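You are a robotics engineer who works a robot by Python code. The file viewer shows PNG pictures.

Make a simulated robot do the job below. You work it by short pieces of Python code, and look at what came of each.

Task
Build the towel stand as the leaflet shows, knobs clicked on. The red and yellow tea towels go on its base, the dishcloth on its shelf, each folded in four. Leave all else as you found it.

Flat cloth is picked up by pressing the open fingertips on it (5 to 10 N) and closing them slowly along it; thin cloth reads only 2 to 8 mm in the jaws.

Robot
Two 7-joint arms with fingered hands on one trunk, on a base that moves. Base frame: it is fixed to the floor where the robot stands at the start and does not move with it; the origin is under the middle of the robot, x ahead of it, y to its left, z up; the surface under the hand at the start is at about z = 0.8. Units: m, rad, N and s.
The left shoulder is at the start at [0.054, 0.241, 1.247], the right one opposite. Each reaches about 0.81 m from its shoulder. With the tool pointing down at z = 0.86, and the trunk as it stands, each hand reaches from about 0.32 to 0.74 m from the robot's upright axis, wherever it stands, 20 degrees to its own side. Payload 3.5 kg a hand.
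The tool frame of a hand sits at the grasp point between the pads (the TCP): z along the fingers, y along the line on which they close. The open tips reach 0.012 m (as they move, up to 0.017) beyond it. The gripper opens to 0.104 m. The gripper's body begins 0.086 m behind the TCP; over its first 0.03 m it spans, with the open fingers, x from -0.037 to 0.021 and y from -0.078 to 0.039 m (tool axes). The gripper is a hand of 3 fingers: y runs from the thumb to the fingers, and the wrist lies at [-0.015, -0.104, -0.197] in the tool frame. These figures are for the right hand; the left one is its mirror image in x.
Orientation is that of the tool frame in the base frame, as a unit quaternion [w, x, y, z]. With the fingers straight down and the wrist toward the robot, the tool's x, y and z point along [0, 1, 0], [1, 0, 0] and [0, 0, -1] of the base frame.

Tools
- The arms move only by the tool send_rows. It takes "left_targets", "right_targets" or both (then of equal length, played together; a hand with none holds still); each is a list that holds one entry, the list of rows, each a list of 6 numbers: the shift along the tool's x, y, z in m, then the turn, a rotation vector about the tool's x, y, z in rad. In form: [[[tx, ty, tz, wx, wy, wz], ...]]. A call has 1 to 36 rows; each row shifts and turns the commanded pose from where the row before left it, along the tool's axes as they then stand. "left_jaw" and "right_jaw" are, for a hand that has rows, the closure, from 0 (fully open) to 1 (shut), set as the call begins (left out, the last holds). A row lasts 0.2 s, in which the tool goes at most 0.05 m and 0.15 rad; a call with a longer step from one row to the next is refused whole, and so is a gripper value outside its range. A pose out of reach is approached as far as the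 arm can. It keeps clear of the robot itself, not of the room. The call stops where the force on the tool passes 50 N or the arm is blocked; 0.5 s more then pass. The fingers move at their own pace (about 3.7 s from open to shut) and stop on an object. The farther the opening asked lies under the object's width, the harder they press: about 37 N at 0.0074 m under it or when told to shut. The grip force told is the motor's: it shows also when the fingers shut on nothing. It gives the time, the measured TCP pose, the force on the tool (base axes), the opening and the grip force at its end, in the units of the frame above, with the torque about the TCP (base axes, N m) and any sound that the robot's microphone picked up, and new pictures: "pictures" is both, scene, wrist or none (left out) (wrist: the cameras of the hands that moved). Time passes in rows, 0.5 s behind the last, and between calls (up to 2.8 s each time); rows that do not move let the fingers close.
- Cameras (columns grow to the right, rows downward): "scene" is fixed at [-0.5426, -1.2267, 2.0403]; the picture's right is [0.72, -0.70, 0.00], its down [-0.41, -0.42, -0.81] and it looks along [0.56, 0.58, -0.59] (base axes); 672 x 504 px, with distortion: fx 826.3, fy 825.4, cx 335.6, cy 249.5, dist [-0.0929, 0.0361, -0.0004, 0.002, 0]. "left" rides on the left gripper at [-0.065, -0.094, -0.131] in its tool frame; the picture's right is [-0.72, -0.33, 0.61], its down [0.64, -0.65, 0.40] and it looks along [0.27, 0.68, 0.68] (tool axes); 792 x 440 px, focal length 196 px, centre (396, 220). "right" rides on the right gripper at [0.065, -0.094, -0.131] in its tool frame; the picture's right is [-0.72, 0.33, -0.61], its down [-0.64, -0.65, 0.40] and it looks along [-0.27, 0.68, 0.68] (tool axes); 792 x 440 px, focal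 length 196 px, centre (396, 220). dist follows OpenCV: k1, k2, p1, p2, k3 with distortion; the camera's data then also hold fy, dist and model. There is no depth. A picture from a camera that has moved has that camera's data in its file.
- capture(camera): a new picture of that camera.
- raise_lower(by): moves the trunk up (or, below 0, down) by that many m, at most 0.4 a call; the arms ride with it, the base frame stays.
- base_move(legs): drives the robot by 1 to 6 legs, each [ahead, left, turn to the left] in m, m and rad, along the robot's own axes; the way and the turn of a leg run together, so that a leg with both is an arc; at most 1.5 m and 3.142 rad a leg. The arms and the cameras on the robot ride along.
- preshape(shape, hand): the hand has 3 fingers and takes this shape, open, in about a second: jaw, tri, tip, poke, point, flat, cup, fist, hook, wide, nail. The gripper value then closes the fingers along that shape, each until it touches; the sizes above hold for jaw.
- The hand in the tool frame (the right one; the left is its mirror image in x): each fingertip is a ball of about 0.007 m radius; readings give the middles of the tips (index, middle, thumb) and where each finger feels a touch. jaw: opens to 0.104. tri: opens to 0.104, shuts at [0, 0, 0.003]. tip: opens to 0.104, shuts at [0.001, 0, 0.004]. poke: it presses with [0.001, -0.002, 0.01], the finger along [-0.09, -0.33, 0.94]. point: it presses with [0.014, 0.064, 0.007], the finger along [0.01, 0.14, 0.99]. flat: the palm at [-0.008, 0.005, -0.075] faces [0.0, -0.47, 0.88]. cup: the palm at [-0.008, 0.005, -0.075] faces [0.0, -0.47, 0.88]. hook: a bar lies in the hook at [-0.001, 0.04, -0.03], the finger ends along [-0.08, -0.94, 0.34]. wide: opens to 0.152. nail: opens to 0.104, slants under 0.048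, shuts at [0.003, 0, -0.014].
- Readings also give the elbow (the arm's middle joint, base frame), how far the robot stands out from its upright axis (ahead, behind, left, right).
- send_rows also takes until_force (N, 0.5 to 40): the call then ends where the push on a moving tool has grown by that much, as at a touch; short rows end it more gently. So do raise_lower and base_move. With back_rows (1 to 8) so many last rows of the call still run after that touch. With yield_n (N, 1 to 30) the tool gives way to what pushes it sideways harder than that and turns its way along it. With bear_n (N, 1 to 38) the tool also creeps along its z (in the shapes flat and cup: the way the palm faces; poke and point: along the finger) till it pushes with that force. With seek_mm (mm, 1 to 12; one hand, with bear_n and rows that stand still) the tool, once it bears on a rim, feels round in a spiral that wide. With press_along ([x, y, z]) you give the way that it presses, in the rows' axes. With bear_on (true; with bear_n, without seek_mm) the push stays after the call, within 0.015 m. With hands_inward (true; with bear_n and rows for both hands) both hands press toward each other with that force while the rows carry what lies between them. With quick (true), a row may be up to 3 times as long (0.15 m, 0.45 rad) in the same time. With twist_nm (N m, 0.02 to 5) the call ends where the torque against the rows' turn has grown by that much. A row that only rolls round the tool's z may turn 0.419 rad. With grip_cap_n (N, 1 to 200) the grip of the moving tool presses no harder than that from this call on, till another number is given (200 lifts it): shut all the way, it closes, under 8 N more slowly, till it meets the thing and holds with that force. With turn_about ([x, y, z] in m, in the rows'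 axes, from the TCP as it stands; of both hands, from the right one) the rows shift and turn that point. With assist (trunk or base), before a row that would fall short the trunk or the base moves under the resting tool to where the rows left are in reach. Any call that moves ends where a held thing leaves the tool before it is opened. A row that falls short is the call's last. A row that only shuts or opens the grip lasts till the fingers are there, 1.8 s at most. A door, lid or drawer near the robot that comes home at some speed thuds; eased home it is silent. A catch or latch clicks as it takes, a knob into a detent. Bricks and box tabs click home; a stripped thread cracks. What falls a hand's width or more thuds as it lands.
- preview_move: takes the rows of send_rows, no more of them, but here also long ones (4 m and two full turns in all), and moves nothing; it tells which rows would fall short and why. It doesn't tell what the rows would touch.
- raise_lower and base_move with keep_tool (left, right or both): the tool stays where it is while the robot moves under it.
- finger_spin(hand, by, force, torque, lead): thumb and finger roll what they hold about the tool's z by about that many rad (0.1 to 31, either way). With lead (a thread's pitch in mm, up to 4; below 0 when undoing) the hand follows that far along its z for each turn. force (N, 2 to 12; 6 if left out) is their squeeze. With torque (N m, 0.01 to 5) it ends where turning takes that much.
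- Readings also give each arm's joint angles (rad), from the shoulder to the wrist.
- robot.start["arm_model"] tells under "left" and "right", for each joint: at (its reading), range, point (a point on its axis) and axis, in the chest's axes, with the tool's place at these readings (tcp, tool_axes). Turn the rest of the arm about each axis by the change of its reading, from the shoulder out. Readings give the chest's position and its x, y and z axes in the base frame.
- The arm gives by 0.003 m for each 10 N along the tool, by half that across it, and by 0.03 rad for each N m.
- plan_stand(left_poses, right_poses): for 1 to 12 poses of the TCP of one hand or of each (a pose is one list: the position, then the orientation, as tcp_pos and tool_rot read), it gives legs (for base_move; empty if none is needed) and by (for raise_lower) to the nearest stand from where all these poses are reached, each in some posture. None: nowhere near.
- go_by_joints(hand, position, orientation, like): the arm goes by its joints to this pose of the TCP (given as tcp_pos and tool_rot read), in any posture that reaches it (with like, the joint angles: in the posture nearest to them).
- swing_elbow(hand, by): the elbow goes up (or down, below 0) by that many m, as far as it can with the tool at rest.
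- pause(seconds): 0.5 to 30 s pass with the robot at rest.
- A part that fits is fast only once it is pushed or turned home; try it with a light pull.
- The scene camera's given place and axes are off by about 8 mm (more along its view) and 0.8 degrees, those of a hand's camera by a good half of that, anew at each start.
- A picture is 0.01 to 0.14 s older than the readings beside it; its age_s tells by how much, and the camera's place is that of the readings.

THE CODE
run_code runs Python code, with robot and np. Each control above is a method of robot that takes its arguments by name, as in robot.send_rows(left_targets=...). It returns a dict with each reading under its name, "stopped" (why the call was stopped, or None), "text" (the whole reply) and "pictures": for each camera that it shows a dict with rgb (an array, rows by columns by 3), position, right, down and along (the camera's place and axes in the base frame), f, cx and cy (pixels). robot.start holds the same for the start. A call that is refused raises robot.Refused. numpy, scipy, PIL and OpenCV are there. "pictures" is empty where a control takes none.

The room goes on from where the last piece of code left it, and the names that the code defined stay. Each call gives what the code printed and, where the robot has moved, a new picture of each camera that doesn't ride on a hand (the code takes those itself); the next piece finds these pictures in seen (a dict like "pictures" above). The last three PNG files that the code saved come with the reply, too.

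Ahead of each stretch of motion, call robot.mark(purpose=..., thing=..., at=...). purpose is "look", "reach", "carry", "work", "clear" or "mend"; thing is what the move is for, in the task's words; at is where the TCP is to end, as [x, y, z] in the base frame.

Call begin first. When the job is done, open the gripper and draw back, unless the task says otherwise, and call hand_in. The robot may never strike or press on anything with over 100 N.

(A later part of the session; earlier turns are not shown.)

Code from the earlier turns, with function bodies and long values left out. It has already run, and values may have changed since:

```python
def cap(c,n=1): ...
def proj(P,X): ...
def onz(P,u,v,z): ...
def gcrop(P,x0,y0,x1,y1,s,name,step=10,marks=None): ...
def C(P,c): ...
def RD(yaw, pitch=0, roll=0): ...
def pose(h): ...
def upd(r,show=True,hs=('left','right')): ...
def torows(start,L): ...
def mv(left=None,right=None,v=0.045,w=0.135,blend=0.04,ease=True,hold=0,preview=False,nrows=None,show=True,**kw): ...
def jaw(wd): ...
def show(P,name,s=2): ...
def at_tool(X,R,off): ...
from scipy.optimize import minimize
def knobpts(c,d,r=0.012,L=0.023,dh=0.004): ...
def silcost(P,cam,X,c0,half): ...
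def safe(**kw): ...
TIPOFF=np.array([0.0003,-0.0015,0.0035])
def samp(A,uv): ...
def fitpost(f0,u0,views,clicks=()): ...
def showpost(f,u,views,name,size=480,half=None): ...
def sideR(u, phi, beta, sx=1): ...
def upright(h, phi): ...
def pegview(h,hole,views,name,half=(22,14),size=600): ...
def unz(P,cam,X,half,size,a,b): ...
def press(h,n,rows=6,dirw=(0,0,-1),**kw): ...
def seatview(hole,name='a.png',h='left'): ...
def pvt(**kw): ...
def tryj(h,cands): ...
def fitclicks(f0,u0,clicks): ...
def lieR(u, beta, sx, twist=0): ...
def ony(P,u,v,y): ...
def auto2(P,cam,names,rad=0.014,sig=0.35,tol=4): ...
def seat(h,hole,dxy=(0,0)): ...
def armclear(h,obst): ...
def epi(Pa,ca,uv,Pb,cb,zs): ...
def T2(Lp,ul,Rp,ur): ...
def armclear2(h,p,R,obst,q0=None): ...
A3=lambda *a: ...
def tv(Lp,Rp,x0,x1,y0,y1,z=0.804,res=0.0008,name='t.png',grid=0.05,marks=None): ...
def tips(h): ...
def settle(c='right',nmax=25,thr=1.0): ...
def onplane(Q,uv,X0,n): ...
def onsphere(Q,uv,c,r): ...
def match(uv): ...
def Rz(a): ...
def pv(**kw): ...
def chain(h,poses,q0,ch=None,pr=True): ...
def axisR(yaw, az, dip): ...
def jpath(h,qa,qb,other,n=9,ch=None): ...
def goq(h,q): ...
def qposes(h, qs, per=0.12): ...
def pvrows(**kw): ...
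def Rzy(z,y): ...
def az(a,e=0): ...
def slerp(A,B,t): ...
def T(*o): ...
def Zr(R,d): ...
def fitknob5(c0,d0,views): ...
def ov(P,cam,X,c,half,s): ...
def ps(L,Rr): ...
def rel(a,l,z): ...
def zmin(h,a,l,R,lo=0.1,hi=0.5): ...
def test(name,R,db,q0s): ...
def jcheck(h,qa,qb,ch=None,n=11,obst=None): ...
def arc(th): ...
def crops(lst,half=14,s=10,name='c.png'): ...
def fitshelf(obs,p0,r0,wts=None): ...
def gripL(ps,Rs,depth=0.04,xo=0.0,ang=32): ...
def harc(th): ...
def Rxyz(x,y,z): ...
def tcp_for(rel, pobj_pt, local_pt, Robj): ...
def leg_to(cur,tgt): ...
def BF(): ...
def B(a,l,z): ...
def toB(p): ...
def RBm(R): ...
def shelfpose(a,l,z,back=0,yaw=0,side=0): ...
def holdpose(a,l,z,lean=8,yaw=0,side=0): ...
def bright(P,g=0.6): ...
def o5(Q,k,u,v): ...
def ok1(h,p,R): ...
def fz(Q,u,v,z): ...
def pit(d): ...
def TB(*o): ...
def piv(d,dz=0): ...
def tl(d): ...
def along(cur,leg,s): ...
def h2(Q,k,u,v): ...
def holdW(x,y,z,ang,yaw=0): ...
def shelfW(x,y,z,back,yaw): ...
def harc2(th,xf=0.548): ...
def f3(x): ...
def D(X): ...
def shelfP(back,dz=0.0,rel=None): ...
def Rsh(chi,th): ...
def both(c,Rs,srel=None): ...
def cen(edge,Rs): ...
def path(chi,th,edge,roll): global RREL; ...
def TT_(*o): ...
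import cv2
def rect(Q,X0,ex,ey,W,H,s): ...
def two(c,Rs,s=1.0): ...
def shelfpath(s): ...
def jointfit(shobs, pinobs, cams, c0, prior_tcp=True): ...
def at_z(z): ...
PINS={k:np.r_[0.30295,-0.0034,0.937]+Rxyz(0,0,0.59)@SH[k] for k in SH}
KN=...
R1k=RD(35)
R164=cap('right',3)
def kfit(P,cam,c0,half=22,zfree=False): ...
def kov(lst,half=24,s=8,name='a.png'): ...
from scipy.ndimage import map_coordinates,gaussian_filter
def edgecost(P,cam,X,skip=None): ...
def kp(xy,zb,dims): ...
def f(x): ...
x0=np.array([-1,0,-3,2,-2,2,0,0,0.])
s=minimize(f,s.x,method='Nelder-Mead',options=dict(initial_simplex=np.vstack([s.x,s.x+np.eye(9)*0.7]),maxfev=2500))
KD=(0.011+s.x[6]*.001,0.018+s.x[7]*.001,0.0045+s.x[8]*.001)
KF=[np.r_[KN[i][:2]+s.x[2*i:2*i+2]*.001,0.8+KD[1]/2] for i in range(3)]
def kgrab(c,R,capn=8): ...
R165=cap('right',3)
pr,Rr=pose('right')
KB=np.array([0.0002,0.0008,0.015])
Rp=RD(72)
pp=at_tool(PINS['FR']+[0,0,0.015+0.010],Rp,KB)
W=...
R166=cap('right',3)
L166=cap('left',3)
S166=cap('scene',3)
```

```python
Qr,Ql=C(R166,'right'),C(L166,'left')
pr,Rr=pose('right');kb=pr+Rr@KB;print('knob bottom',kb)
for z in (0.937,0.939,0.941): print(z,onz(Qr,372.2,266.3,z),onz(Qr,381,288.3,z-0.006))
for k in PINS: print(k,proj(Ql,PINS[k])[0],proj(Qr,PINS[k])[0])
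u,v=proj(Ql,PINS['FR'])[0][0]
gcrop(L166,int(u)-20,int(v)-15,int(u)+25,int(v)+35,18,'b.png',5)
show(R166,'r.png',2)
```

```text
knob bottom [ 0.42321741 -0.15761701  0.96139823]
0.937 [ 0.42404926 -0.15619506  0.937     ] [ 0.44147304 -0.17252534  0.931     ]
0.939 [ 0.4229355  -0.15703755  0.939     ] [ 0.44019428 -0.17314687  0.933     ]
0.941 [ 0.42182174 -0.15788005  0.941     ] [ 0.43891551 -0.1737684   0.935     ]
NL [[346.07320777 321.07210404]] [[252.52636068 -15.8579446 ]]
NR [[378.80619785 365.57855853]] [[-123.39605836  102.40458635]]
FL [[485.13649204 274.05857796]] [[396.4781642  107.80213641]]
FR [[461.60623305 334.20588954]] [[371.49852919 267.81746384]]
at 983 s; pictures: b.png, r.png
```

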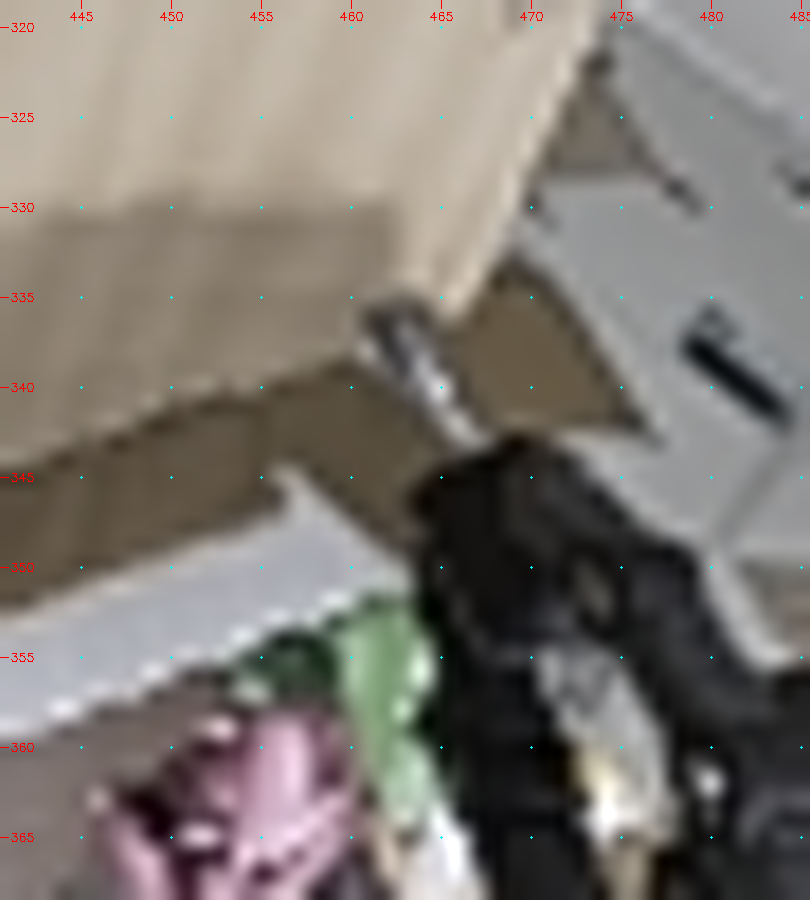

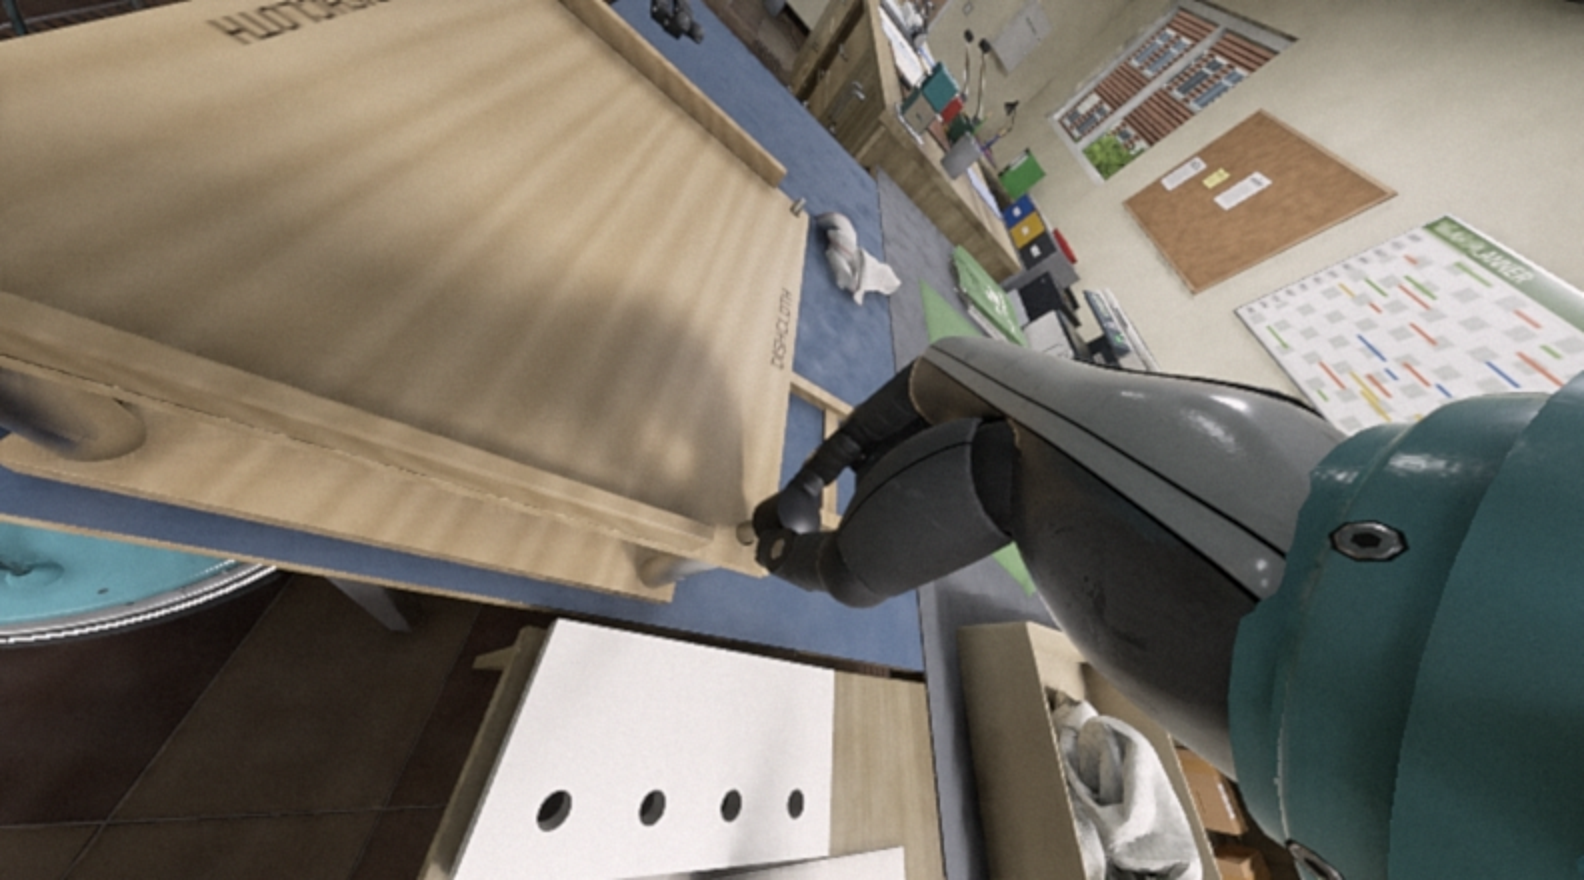

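```python
def kdown(xy,R,zend=0.9365,uf=8,step=0.004,capn=30):
    p0,R0=pose('right');kb=p0+R0@KB
    n=int(np.ceil((kb[2]-zend)/step))
    L=[(at_tool([xy[0],xy[1],z],R,KB),R) for z in np.linspace(kb[2],zend,n+1)[1:]]
    robot.mark(purpose='work',thing='knob',at=[float(v) for v in L[-1][0]])
    r=upd(robot.send_rows(right_targets=[torows((p0,R0),L)],until_force=uf,grip_cap_n=capn),True,('right',))
    p,Rr=pose('right');print('knob bottom',np.round(p+Rr@KB,4),r['right_fingertips'])
    return r
r=kdown([0.4231,-0.1570],Rp)
R167=cap('right',2);gcrop(R167,330,210,440,320,9,'a.png',10)
```

```text
t 984.8 stopped: None
  right [ 0.4234 -0.1568  0.9546] yaw 72.1 z [ 0.01 -0.   -1.  ] F [-1.2, -0.1, 4.6] w 0.0183 g 30.0
  | right_touch: [[-0.0004, 0.0117, 0.0023], -, [0.0005, -0.01, 0.0014]] | right joints allow a turn about the tool's z of: [3.491, -1.047]
knob bottom [ 0.4235 -0.156   0.9396] [[0.0002, 0.0146, 0.0033], [-0.0077, -0.0024, -0.0574], [0.0003, -0.0154, 0.0016]]
at 985 s; pictures: scene, a.png
```

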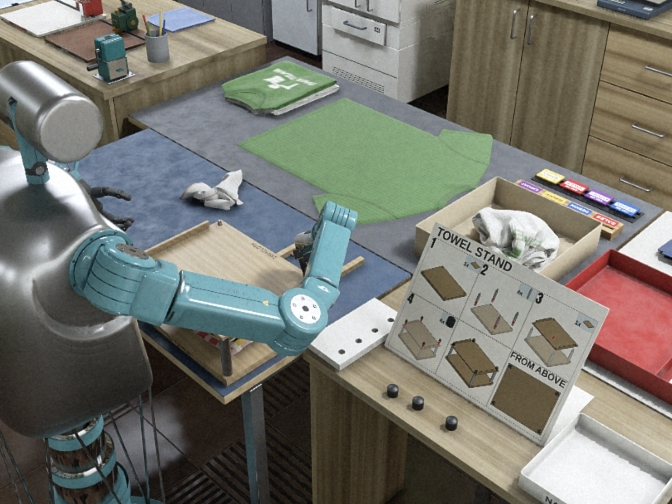

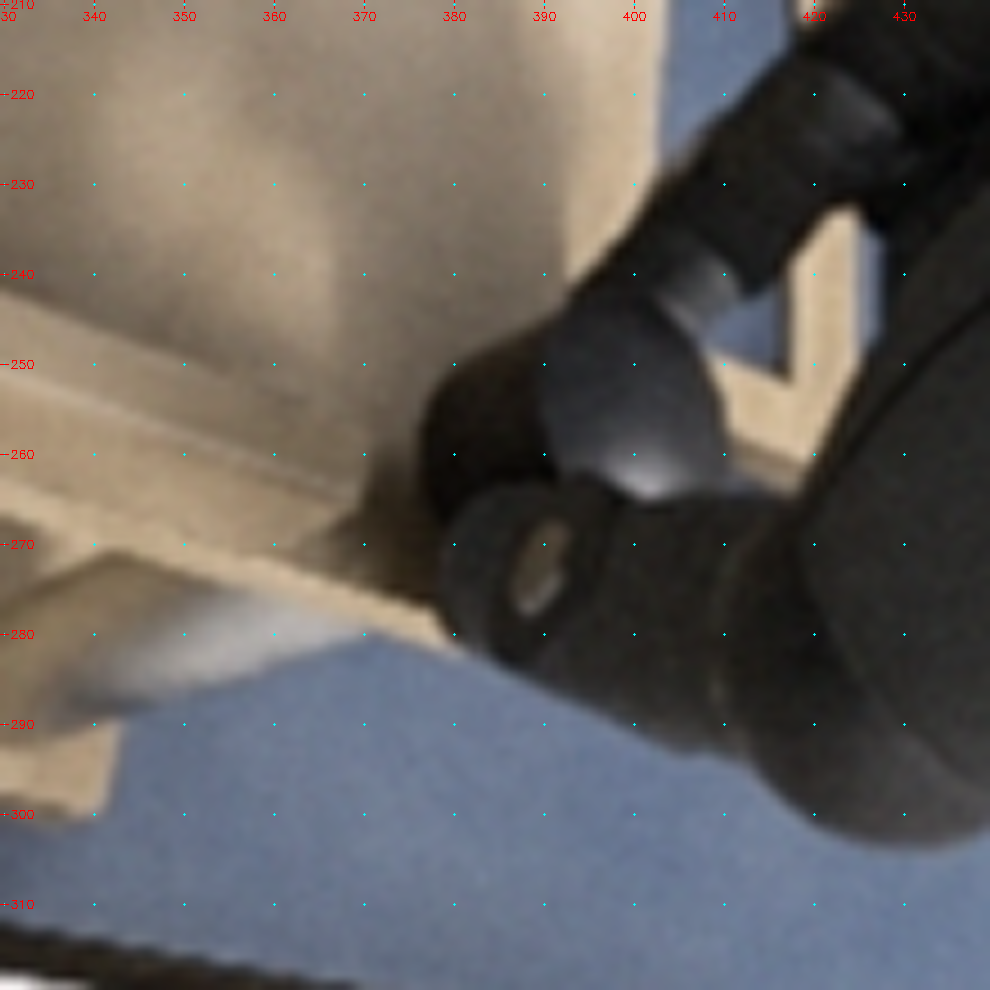

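```python
robot.mark(purpose='work',thing='knob',at=[0.4234,-0.1568,0.951])
r=press('right',22,rows=6,grip_cap_n=200)
p,Rr=pose('right');print('knob bottom',np.round(p+Rr@KB,4),r['right_fingertips']);print([k for k in r if 'sound' in k],r['text'][:300])
```

```text
t 986.1 stopped: None
  right [ 0.4244 -0.1558  0.953 ] yaw 72.1 z [ 0.01  0.01 -1.  ] F [-1.5, -1.4, 21.8] w 0.0178 g 36.4
  | left_mean force: [-3.26, 2.87, -3.97] | right_mean force: [-1.34, -0.88, 17.51] | right_touch: [[0.0, 0.012, 0.002], -, [0.0005, -0.0098, 0.0025]] | right joints allow a turn about the tool's z of: [3.316, -1.047]
knob bottom [ 0.4247 -0.1549  0.938 ] [[0.0002, 0.0146, 0.0033], [-0.0077, -0.0024, -0.0574], [0.0003, -0.014, 0.0017]]
[] time: 986.1
left_tcp_pos: [0.2685, 0.3197, 0.9726]
left_tool_rot: [0.206, -0.227, 0.694, -0.652]
left_wrist_force: [-3.2, 2.7, -3.9]
left_mean force: [-3.26, 2.87, -3.97]
left_ft_torque: [-0.49, -0.6, 0.08]
left_width: 0.0515
left_grip_force: 0.1
left_shape: jaw
left_fingertips: [[-0.006, 0.0329, 0.
at 986 s; pictures: scene
```

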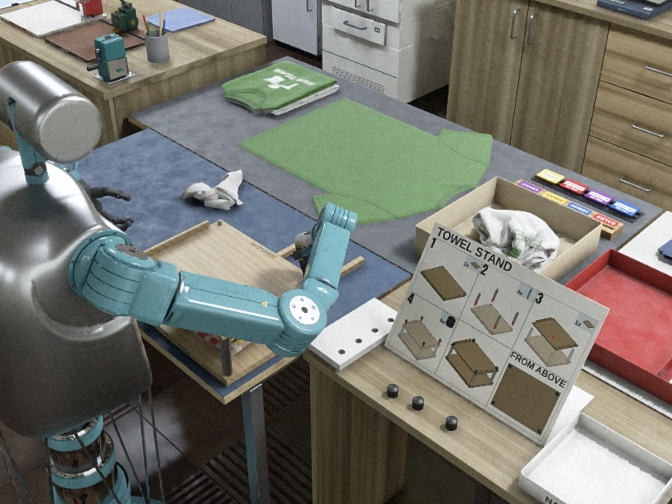

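```python
R168=cap('right',2);gcrop(R168,330,210,440,320,9,'b.png',10)
r=press('right',36,rows=8)
p,Rr=pose('right');print('knob bottom',np.round(p+Rr@KB,4),r['right_fingertips'])
R169=cap('right',2);gcrop(R169,330,210,440,320,9,'a.png',10)
L169=cap('left',3);gcrop(L169,441,319,486,369,18,'c.png',5)
```

```text
t 987.9 stopped: None
  right [ 0.4251 -0.1556  0.9514] yaw 72.4 z [ 0.02  0.01 -1.  ] F [-4.2, -2.7, 36.4] w 0.018 g 37.3
  | left_mean force: [-3.35, 2.88, -4.11] | right_mean force: [-3.6, -2.6, 33.27] | right_touch: [[0.0002, 0.012, 0.0029], -, [0.0012, -0.0118, 0.0035]] | right joints allow a turn about the tool's z of: [2.269, -0.873] | heard: snap
knob bottom [ 0.4254 -0.1546  0.9364] [[0.0002, 0.0146, 0.0033], [-0.0077, -0.0024, -0.0574], [0.0003, -0.014, 0.0017]]
at 988 s; pictures: scene, b.png, a.png, c.png
```

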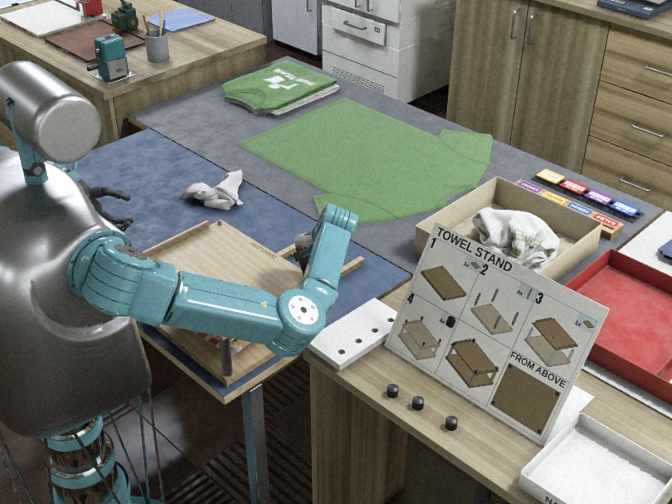

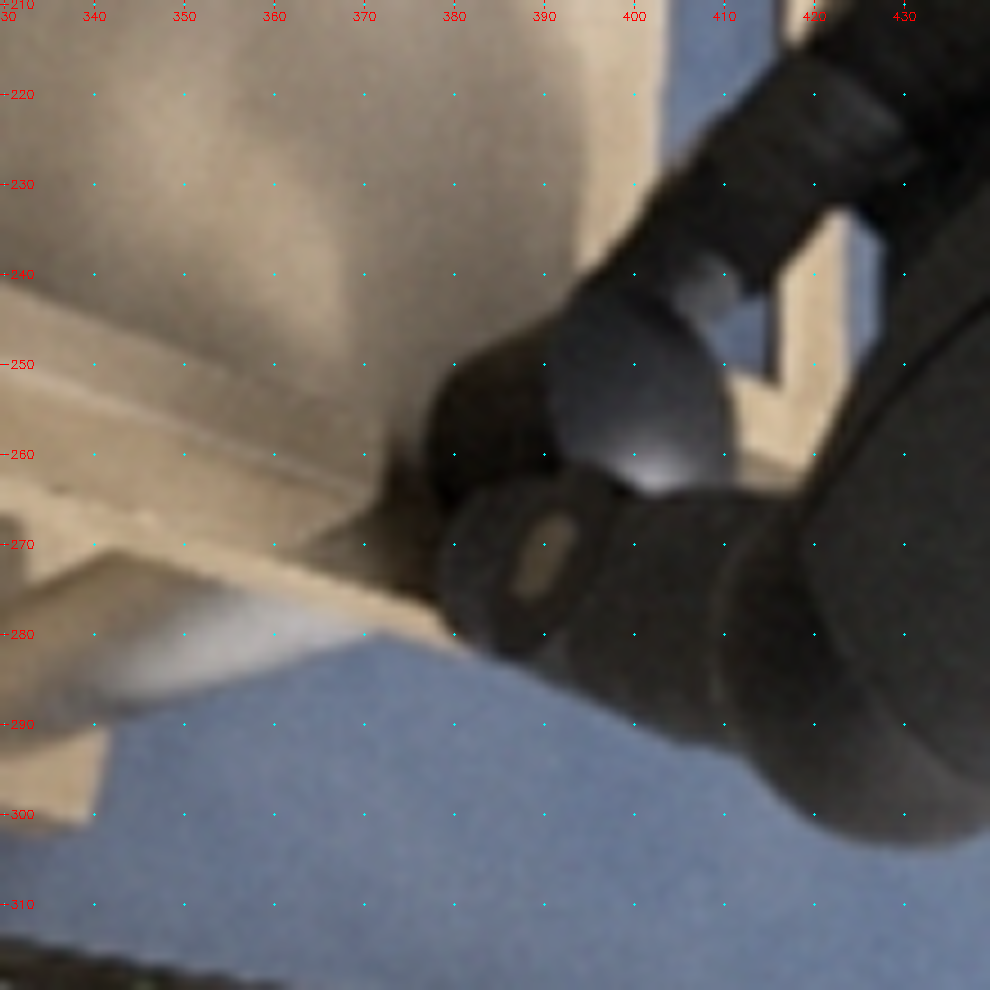

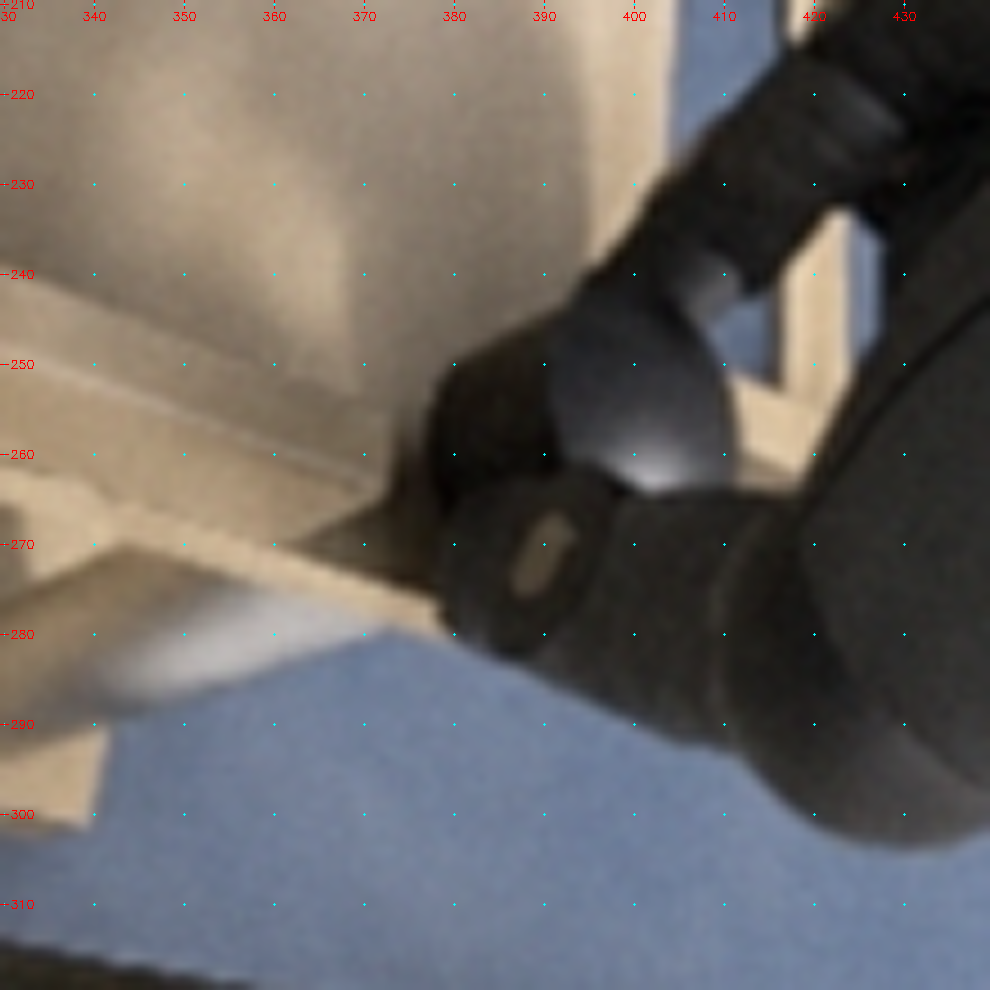

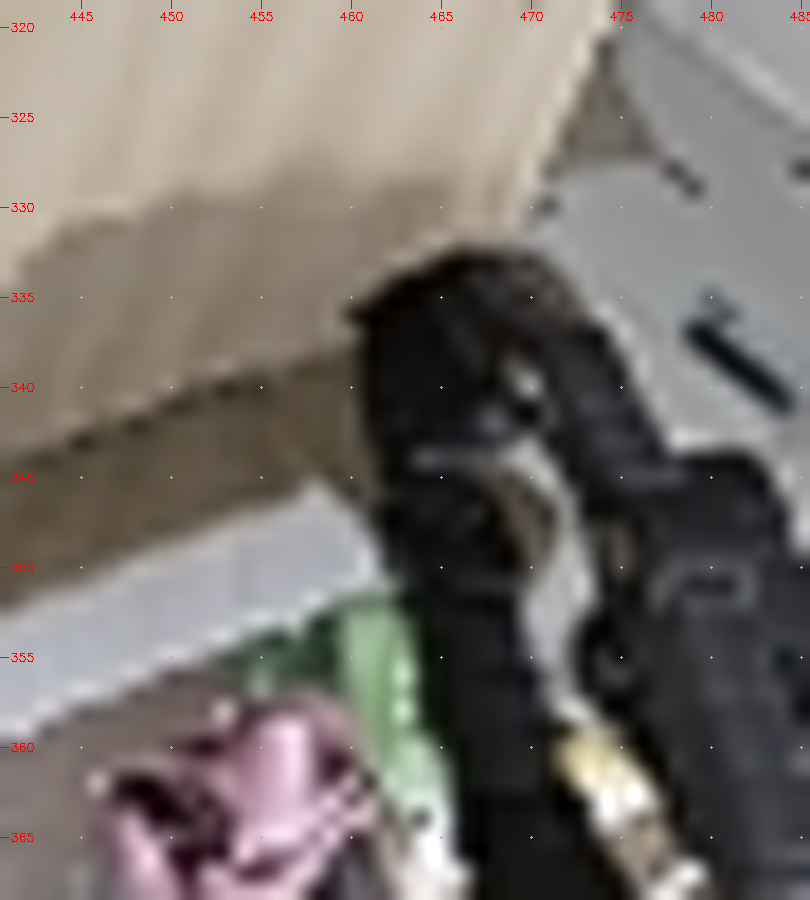

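```python
robot.mark(purpose='work',thing='knob',at=[0.4235,-0.1565,0.9555])
r=upd(robot.pause(seconds=0.5),True,('right',))
p,Rr=pose('right');print(p)
```

```text
t 988.4 stopped: None
  right [ 0.4251 -0.1556  0.9514] yaw 72.4 z [ 0.02  0.01 -1.  ] F [-4.5, -2.5, 36.2] w 0.018 g 37.6
  | left_mean force: [-3.36, 2.93, -4.13] | right_mean force: [-4.43, -2.72, 36.18] | right_touch: [[0.0002, 0.012, 0.0036], -, [0.0008, -0.0123, 0.0038]]
[ 0.4251 -0.1556  0.9514]
at 988 s; pictures: scene
```

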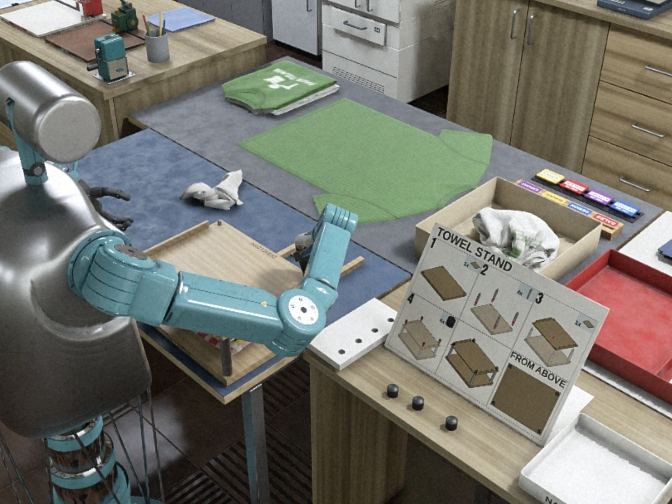

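```python
r=upd(robot.send_rows(right_targets=[[[0,0,-0.002,0,0,0]]*2+[[0.]*6]*2]),True,('right',))
```

```text
t 989.5 stopped: None
  right [ 0.4247 -0.1558  0.9514] yaw 72.3 z [ 0.01  0.01 -1.  ] F [-2.5, -2.0, 28.5] w 0.0178 g 37.1
  | left_mean force: [-3.41, 3.01, -4.73] | right_mean force: [-2.66, -1.68, 28.98] | right_touch: [[0.0002, 0.0123, 0.0032], -, [0.0016, -0.0112, 0.0034]] | right joints allow a turn about the tool's z of: [3.316, -1.047]
at 990 s; pictures: scene
```

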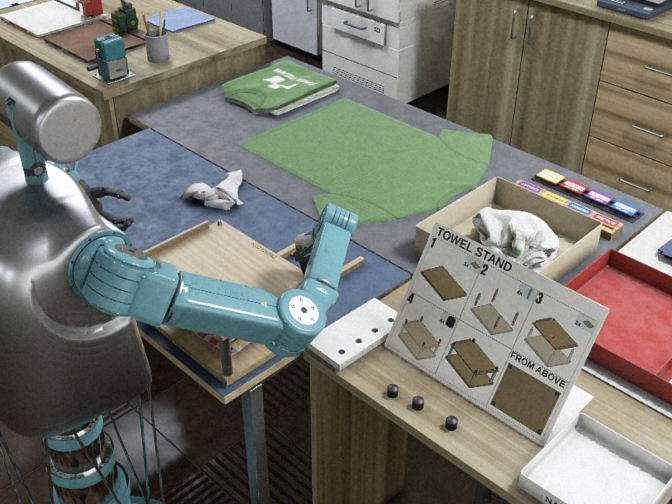

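```python
r=upd(robot.send_rows(right_targets=[[[0,0,-0.004,0,0,0]]*3+[[0.]*6]*3]),True,('right',))
R170=cap('right',2);gcrop(R170,330,210,440,320,9,'a.png',10)
```

```text
t 990.8 stopped: None
  right [ 0.4236 -0.1565  0.9525] yaw 72.3 z [ 0.01  0.01 -1.  ] F [-0.4, 0.5, 8.7] w 0.0176 g 37.5
  | left_mean force: [-2.95, 2.88, -4.83] | right_mean force: [-0.7, 0.74, 8.93] | right_touch: [[0.0005, 0.0122, 0.003], -, [0.0001, -0.0112, 0.0022]] | right joints allow a turn about the tool's z of: [3.491, -1.047]
at 991 s; pictures: scene, a.png
```

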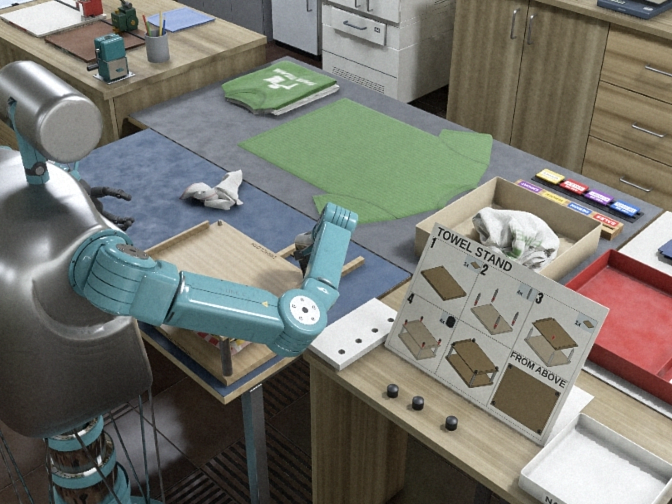

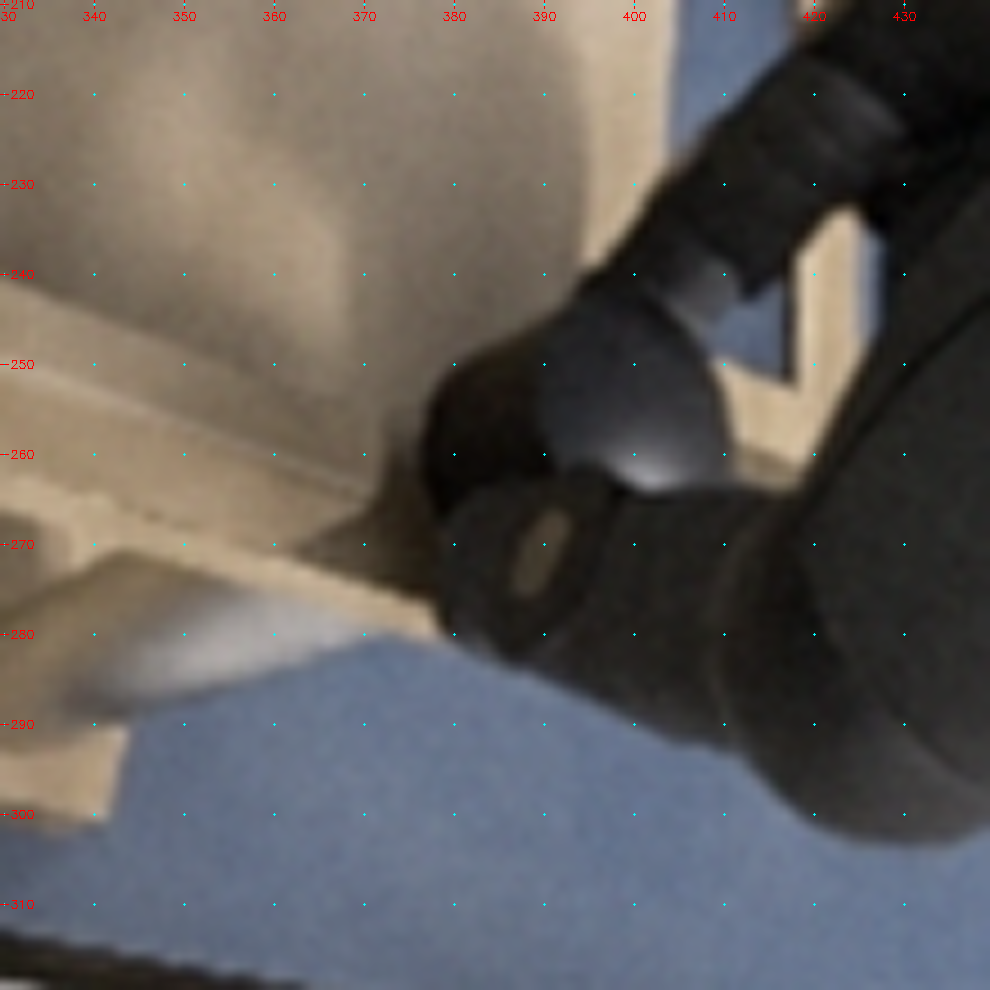

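```python
r=upd(robot.send_rows(right_targets=[[[0,0,-0.0042,0,0,0]]*2+[[0.]*6]*3]),True,('right',))
R171=cap('right',2);gcrop(R171,330,210,440,320,9,'a.png',10)
```

```text
t 991.9 stopped: None
  right [ 0.4228 -0.1574  0.9537] yaw 72.3 z [-0.  0. -1.] F [0.0, 1.6, -3.6] w 0.0174 g 37.0
  | left_mean force: [-2.91, 2.84, -4.67] | right_mean force: [0.3, 1.57, -3.46] | right_touch: [[0.0001, 0.0122, 0.0029], -, [0.001, -0.0109, 0.0013]] | right joints allow a turn about the tool's z of: [3.491, -1.047]
at 992 s; pictures: scene, a.png
```

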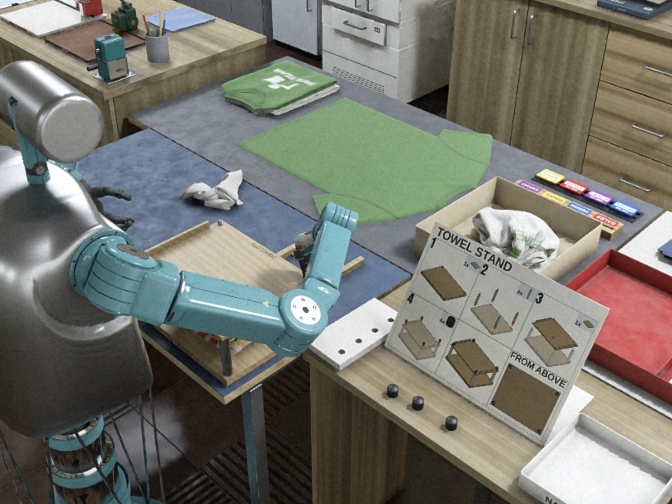

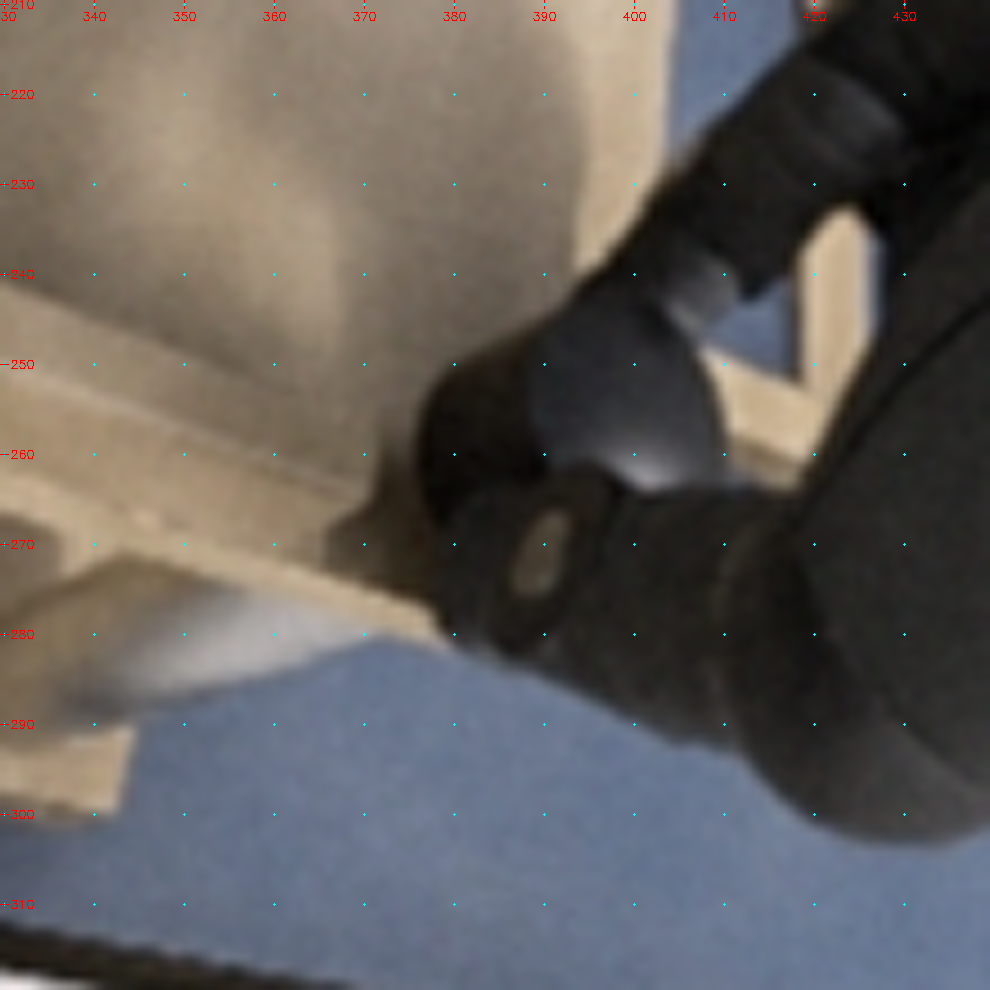

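```python
TIPOFF=np.array([0.0003,0.0,0.0035])
def kleave_to(c,yaw,via):
    pr,Rr=pose('right');R=RD(yaw);ph=at_tool([c[0],c[1],0.8115],R,TIPOFF)+[0,0,0.04]
    W=[(pr+[0,0,0.045],Rr)]+via+[(ph+[0,0.008,0.05],RD(yaw+4)),(ph,R)]
    t=pv(right=W,v=0.04,blend=0.02)
    assert t=='OK',t
    robot.mark(purpose='clear',thing='knob',at=[float(v) for v in W[0][0]])
    upd(robot.send_rows(right_targets=[[[0.]*6]],right_jaw=jaw(0.04)),True,('right',))
    robot.mark(purpose='reach',thing='knob',at=[float(v) for v in ph])
    return mv(right=W,v=0.04,blend=0.02),R
def kfit2(P,c0):
    c0=np.array(c0[:2],float)
    f=lambda x: edgecost(P,'right',kp(c0+x*.001,0.8,KD))
    g=[(f(np.array([a,b])),a,b) for a in np.arange(-5,5.1,1) for b in np.arange(-5,5.1,1)]
    x0=np.array(min(g)[1:]);s=minimize(f,x0,method='Nelder-Mead',options=dict(initial_simplex=np.vstack([x0,x0+np.eye(2)*0.5])))
    return np.r_[c0+s.x*.001,0.8+KD[1]/2]
r,Rk=kleave_to([0.408,-0.4295],25,[(np.array([0.415,-0.27,0.99]),RD(52))])
R172=cap('right',3);S172=cap('scene',3)
K2=kfit2(R172,[0.408,-0.4295]);K3=kfit2(R172,[0.419,-0.489]);print(K2,K3)
kov([(R172,'right',K2),(R172,'right',K3)]);gcrop(S172,280,250,335,330,11,'s.png',5)
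```

```text
t 994.2 stopped: None
  right [ 0.423  -0.1573  0.9534] yaw 72.3 z [ 0.    0.01 -1.  ] F [0.1, 0.8, 0.7] w 0.0425 g 0.2
  | left_mean force: [-2.87, 2.85, -4.66] | right_mean force: [-0.09, 0.81, 0.4] | right joints allow a turn about the tool's z of: [3.491, -1.047]
t 997.0 stopped: None
  right [ 0.4074 -0.4309  0.8571] yaw 25.3 z [-0. -0. -1.] F [-0.6, 0.0, 0.0] w 0.0422 g 0.1
  | right joints allow a turn about the tool's z of: [2.793, -0.873]
[ 0.40732564 -0.42926142  0.80921998] [ 0.41834258 -0.48879097  0.80921998]
at 997 s; pictures: scene, a.png, s.png
```

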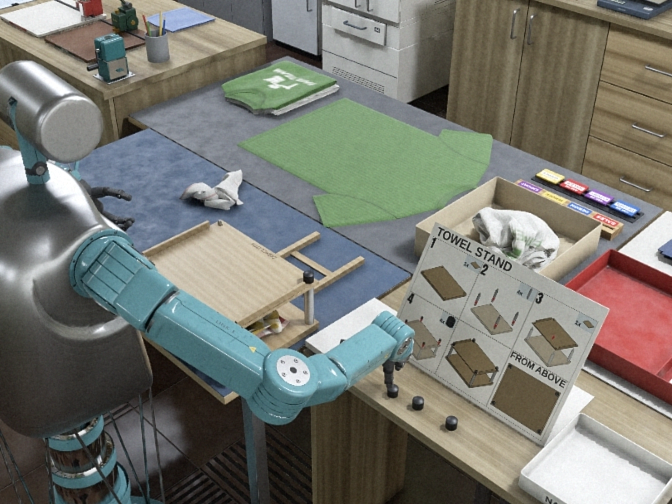

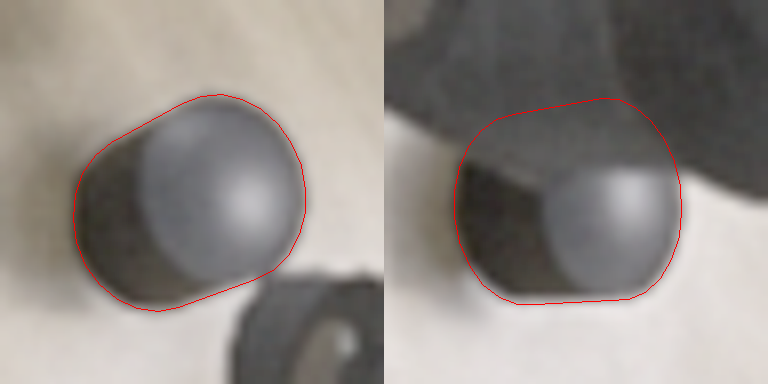

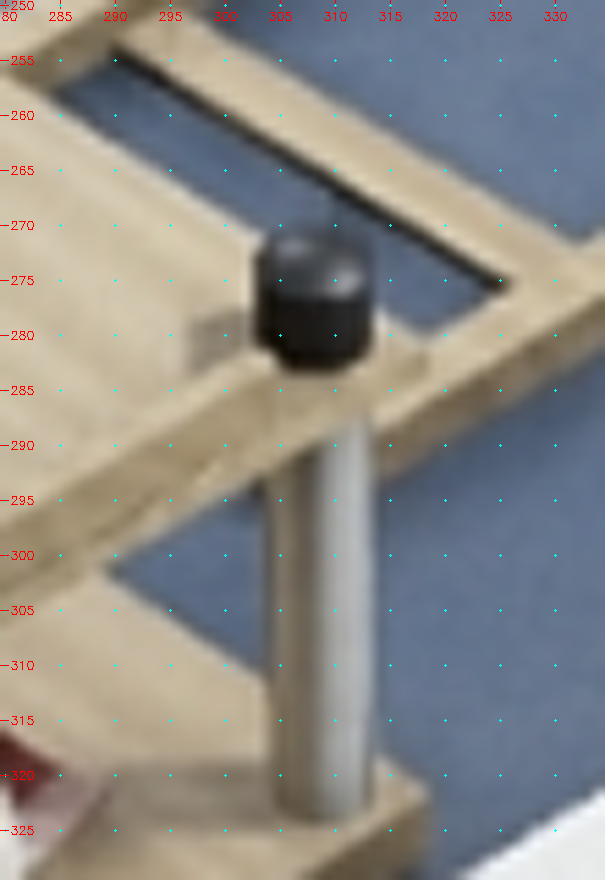

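```python
r=kgrab(K2,Rk)
assert 0.017<r['right_width']<0.024
pr,Rr=pose('right')
KB=np.array([0.0002,0.0,pr[2]-0.800])
Rp=RD(50);pp=at_tool(PINS['FL']+[0,0,0.027],Rp,KB)
W=[(pr+[0,0,0.05],Rr),(np.array([0.405,-0.35,0.975]),RD(33)),(np.array([0.40,-0.2,1.015]),RD(42)),(np.array([0.415,0.10,1.01]),RD(49)),(pp+[0,0,0.012],Rp),(pp,Rp)]
robot.mark(purpose='carry',thing='knob',at=[float(v) for v in pp])
r=safe(right=W,v=0.042,blend=0.025,grip_cap_n=14)
R173=cap('right',3);L173=cap('left',3)
pr,Rr=pose('right');print(pr+Rr@KB,r['right_joint angles'])
gcrop(R173,345,225,425,300,12,'a.png',5);gcrop(L173,465,255,520,315,15,'b.png',5)
kov([(R173,'right',pr+Rr@KB+[0,0,KD[1]/2]),(L173,'left',pr+Rr@KB+[0,0,KD[1]/2])],half=26,s=10,name='c.png')
```

```text
t 998.4 stopped: None
  right [ 0.4083 -0.4295  0.8156] yaw 24.7 z [-0. -0. -1.] F [-0.8, -0.7, -0.1] w 0.0422 g 0.0
  | right joints allow a turn about the tool's z of: [2.618, -0.698]
t 1000.3 stopped: None
  right [ 0.4083 -0.4297  0.8157] yaw 24.7 z [-0. -0. -1.] F [-0.7, -0.8, -0.3] w 0.0224 g 8.1
  | left_mean force: [-3.2, 2.9, -4.61] | right_mean force: [-0.76, -0.76, -0.22] | right_touch: [[0.0, 0.0111, 0.0017], -, [0.0014, -0.0136, 0.0009]] | right joints allow a turn about the tool's z of: [2.618, -0.698]
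[[-0.0003, 0.0147, 0.0033], [-0.0091, -0.0046, -0.0515], [0.0012, -0.0183, 0.0023]]
t 1004.6 stopped: None
  right [0.4202 0.1537 0.9775] yaw 49.9 z [ 0. -0. -1.] F [-0.8, 1.0, -0.2] w 0.02 g 13.9
  | right_touch: [[0.0005, 0.0119, 0.0021], -, [0.0014, -0.0121, 0.0007]] | right joints allow a turn about the tool's z of: [0.873, -0.524]
[0.42007659 0.15381813 0.96179966] [1.361, -0.197, -1.368, 0.942, 1.012, -0.977, 0.281]
at 1005 s; pictures: scene, a.png, b.png, c.png
```

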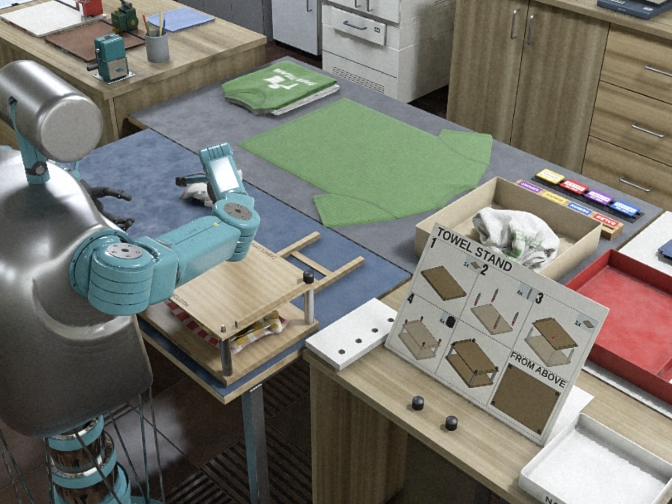

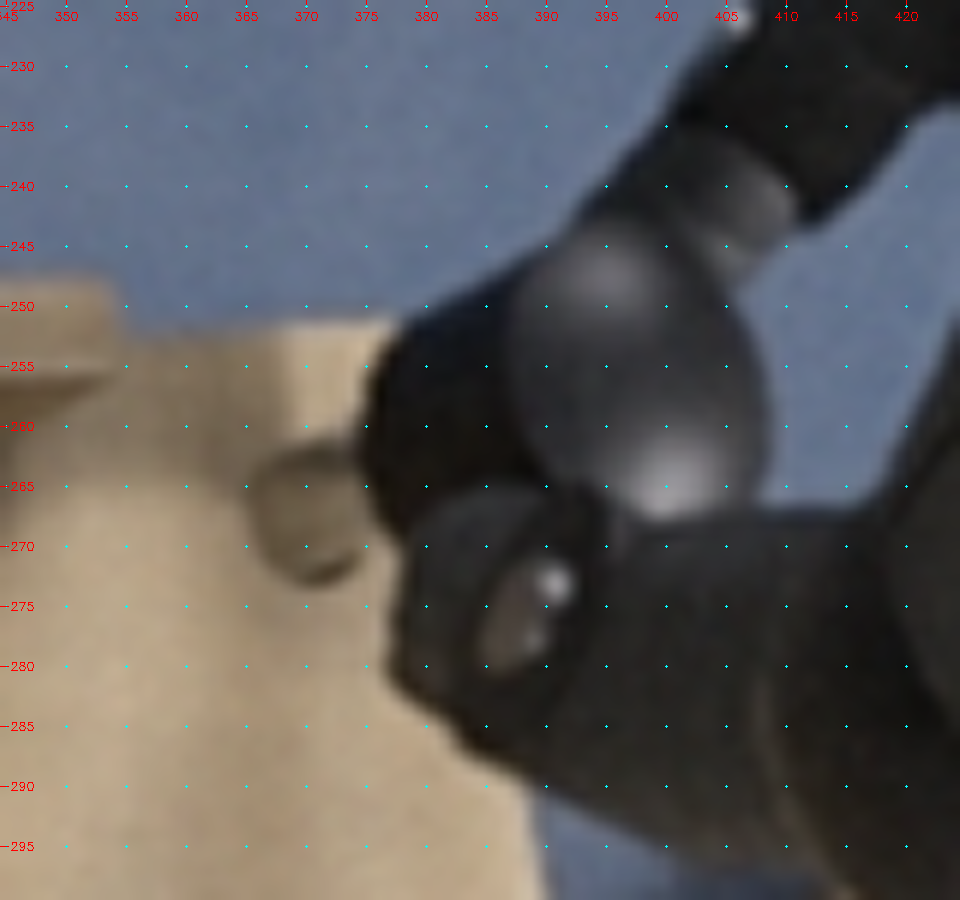

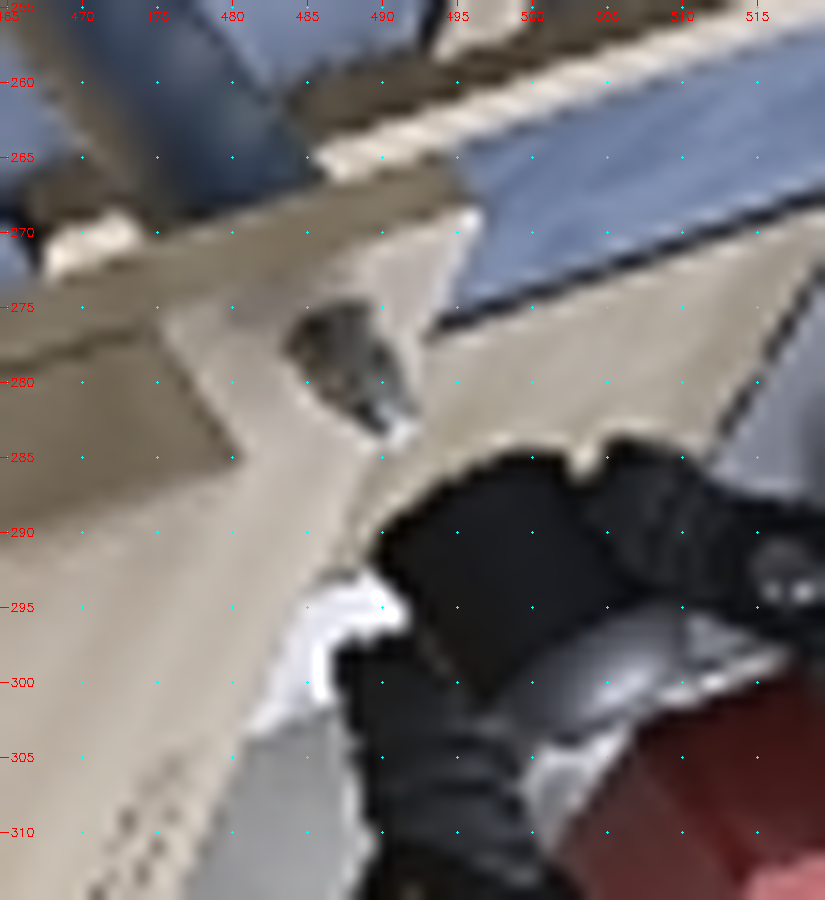

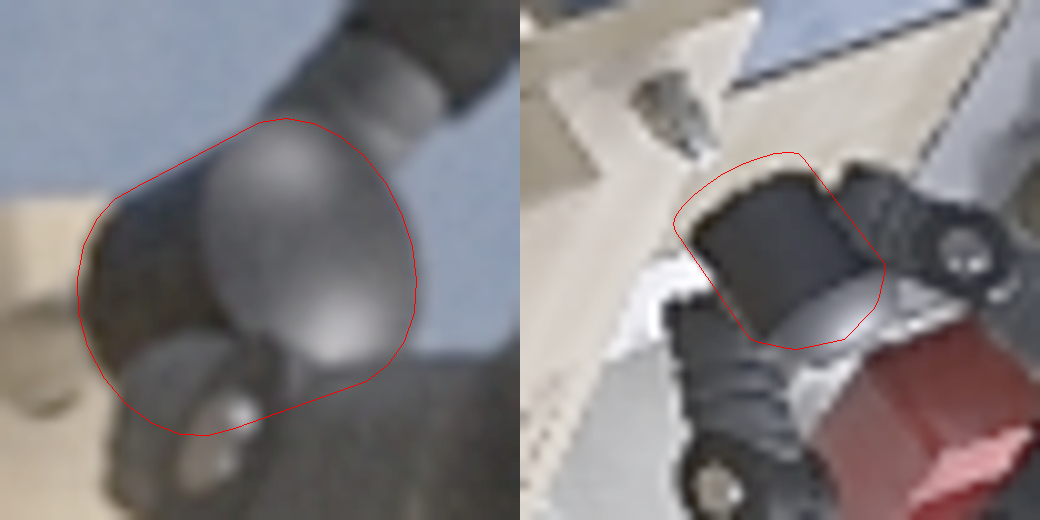

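```python
Qr=C(R173,'right');h=onz(Qr,369.8,267.5,0.938);print(h)
r=kdown(h[:2],Rp,zend=0.937,capn=200)
p,Rr=pose('right');kb=p+Rr@KB
assert kb[2]<0.944,'not down'
r=press('right',35,rows=8)
p,Rr=pose('right');print('knob bottom',np.round(p+Rr@KB,4))
```

```text
[0.41875357 0.15467977 0.938     ]
t 1006.4 stopped: None
  right [0.4193 0.155  0.9552] yaw 49.9 z [ 0.  0. -1.] F [-1.2, -0.6, 3.9] w 0.0163 g 36.9
  | right_touch: [[-0.0002, 0.0114, 0.0023], -, [0.0001, -0.0115, 0.0013]] | right joints allow a turn about the tool's z of: [0.698, -0.349]
knob bottom [0.4192 0.1551 0.9395] [[0.0002, 0.0146, 0.0032], [-0.0069, -0.0031, -0.0587], [0.0007, -0.0147, 0.0019]]
t 1008.2 stopped: None
  right [0.4194 0.157  0.9511] yaw 50.1 z [ 0.01  0.01 -1.  ] F [-3.1, -3.2, 34.0] w 0.0174 g 37.3
  | left_mean force: [-3.16, 3.18, -4.34] | right_mean force: [-2.46, -2.64, 26.07] | right_touch: [[0.0009, 0.0113, 0.0037], -, [0.0003, -0.0116, 0.0033]] | right joints allow a turn about the tool's z of: [0.698, -0.349] | heard: snap
knob bottom [0.4195 0.1573 0.9354]
at 1008 s; pictures: scene
```

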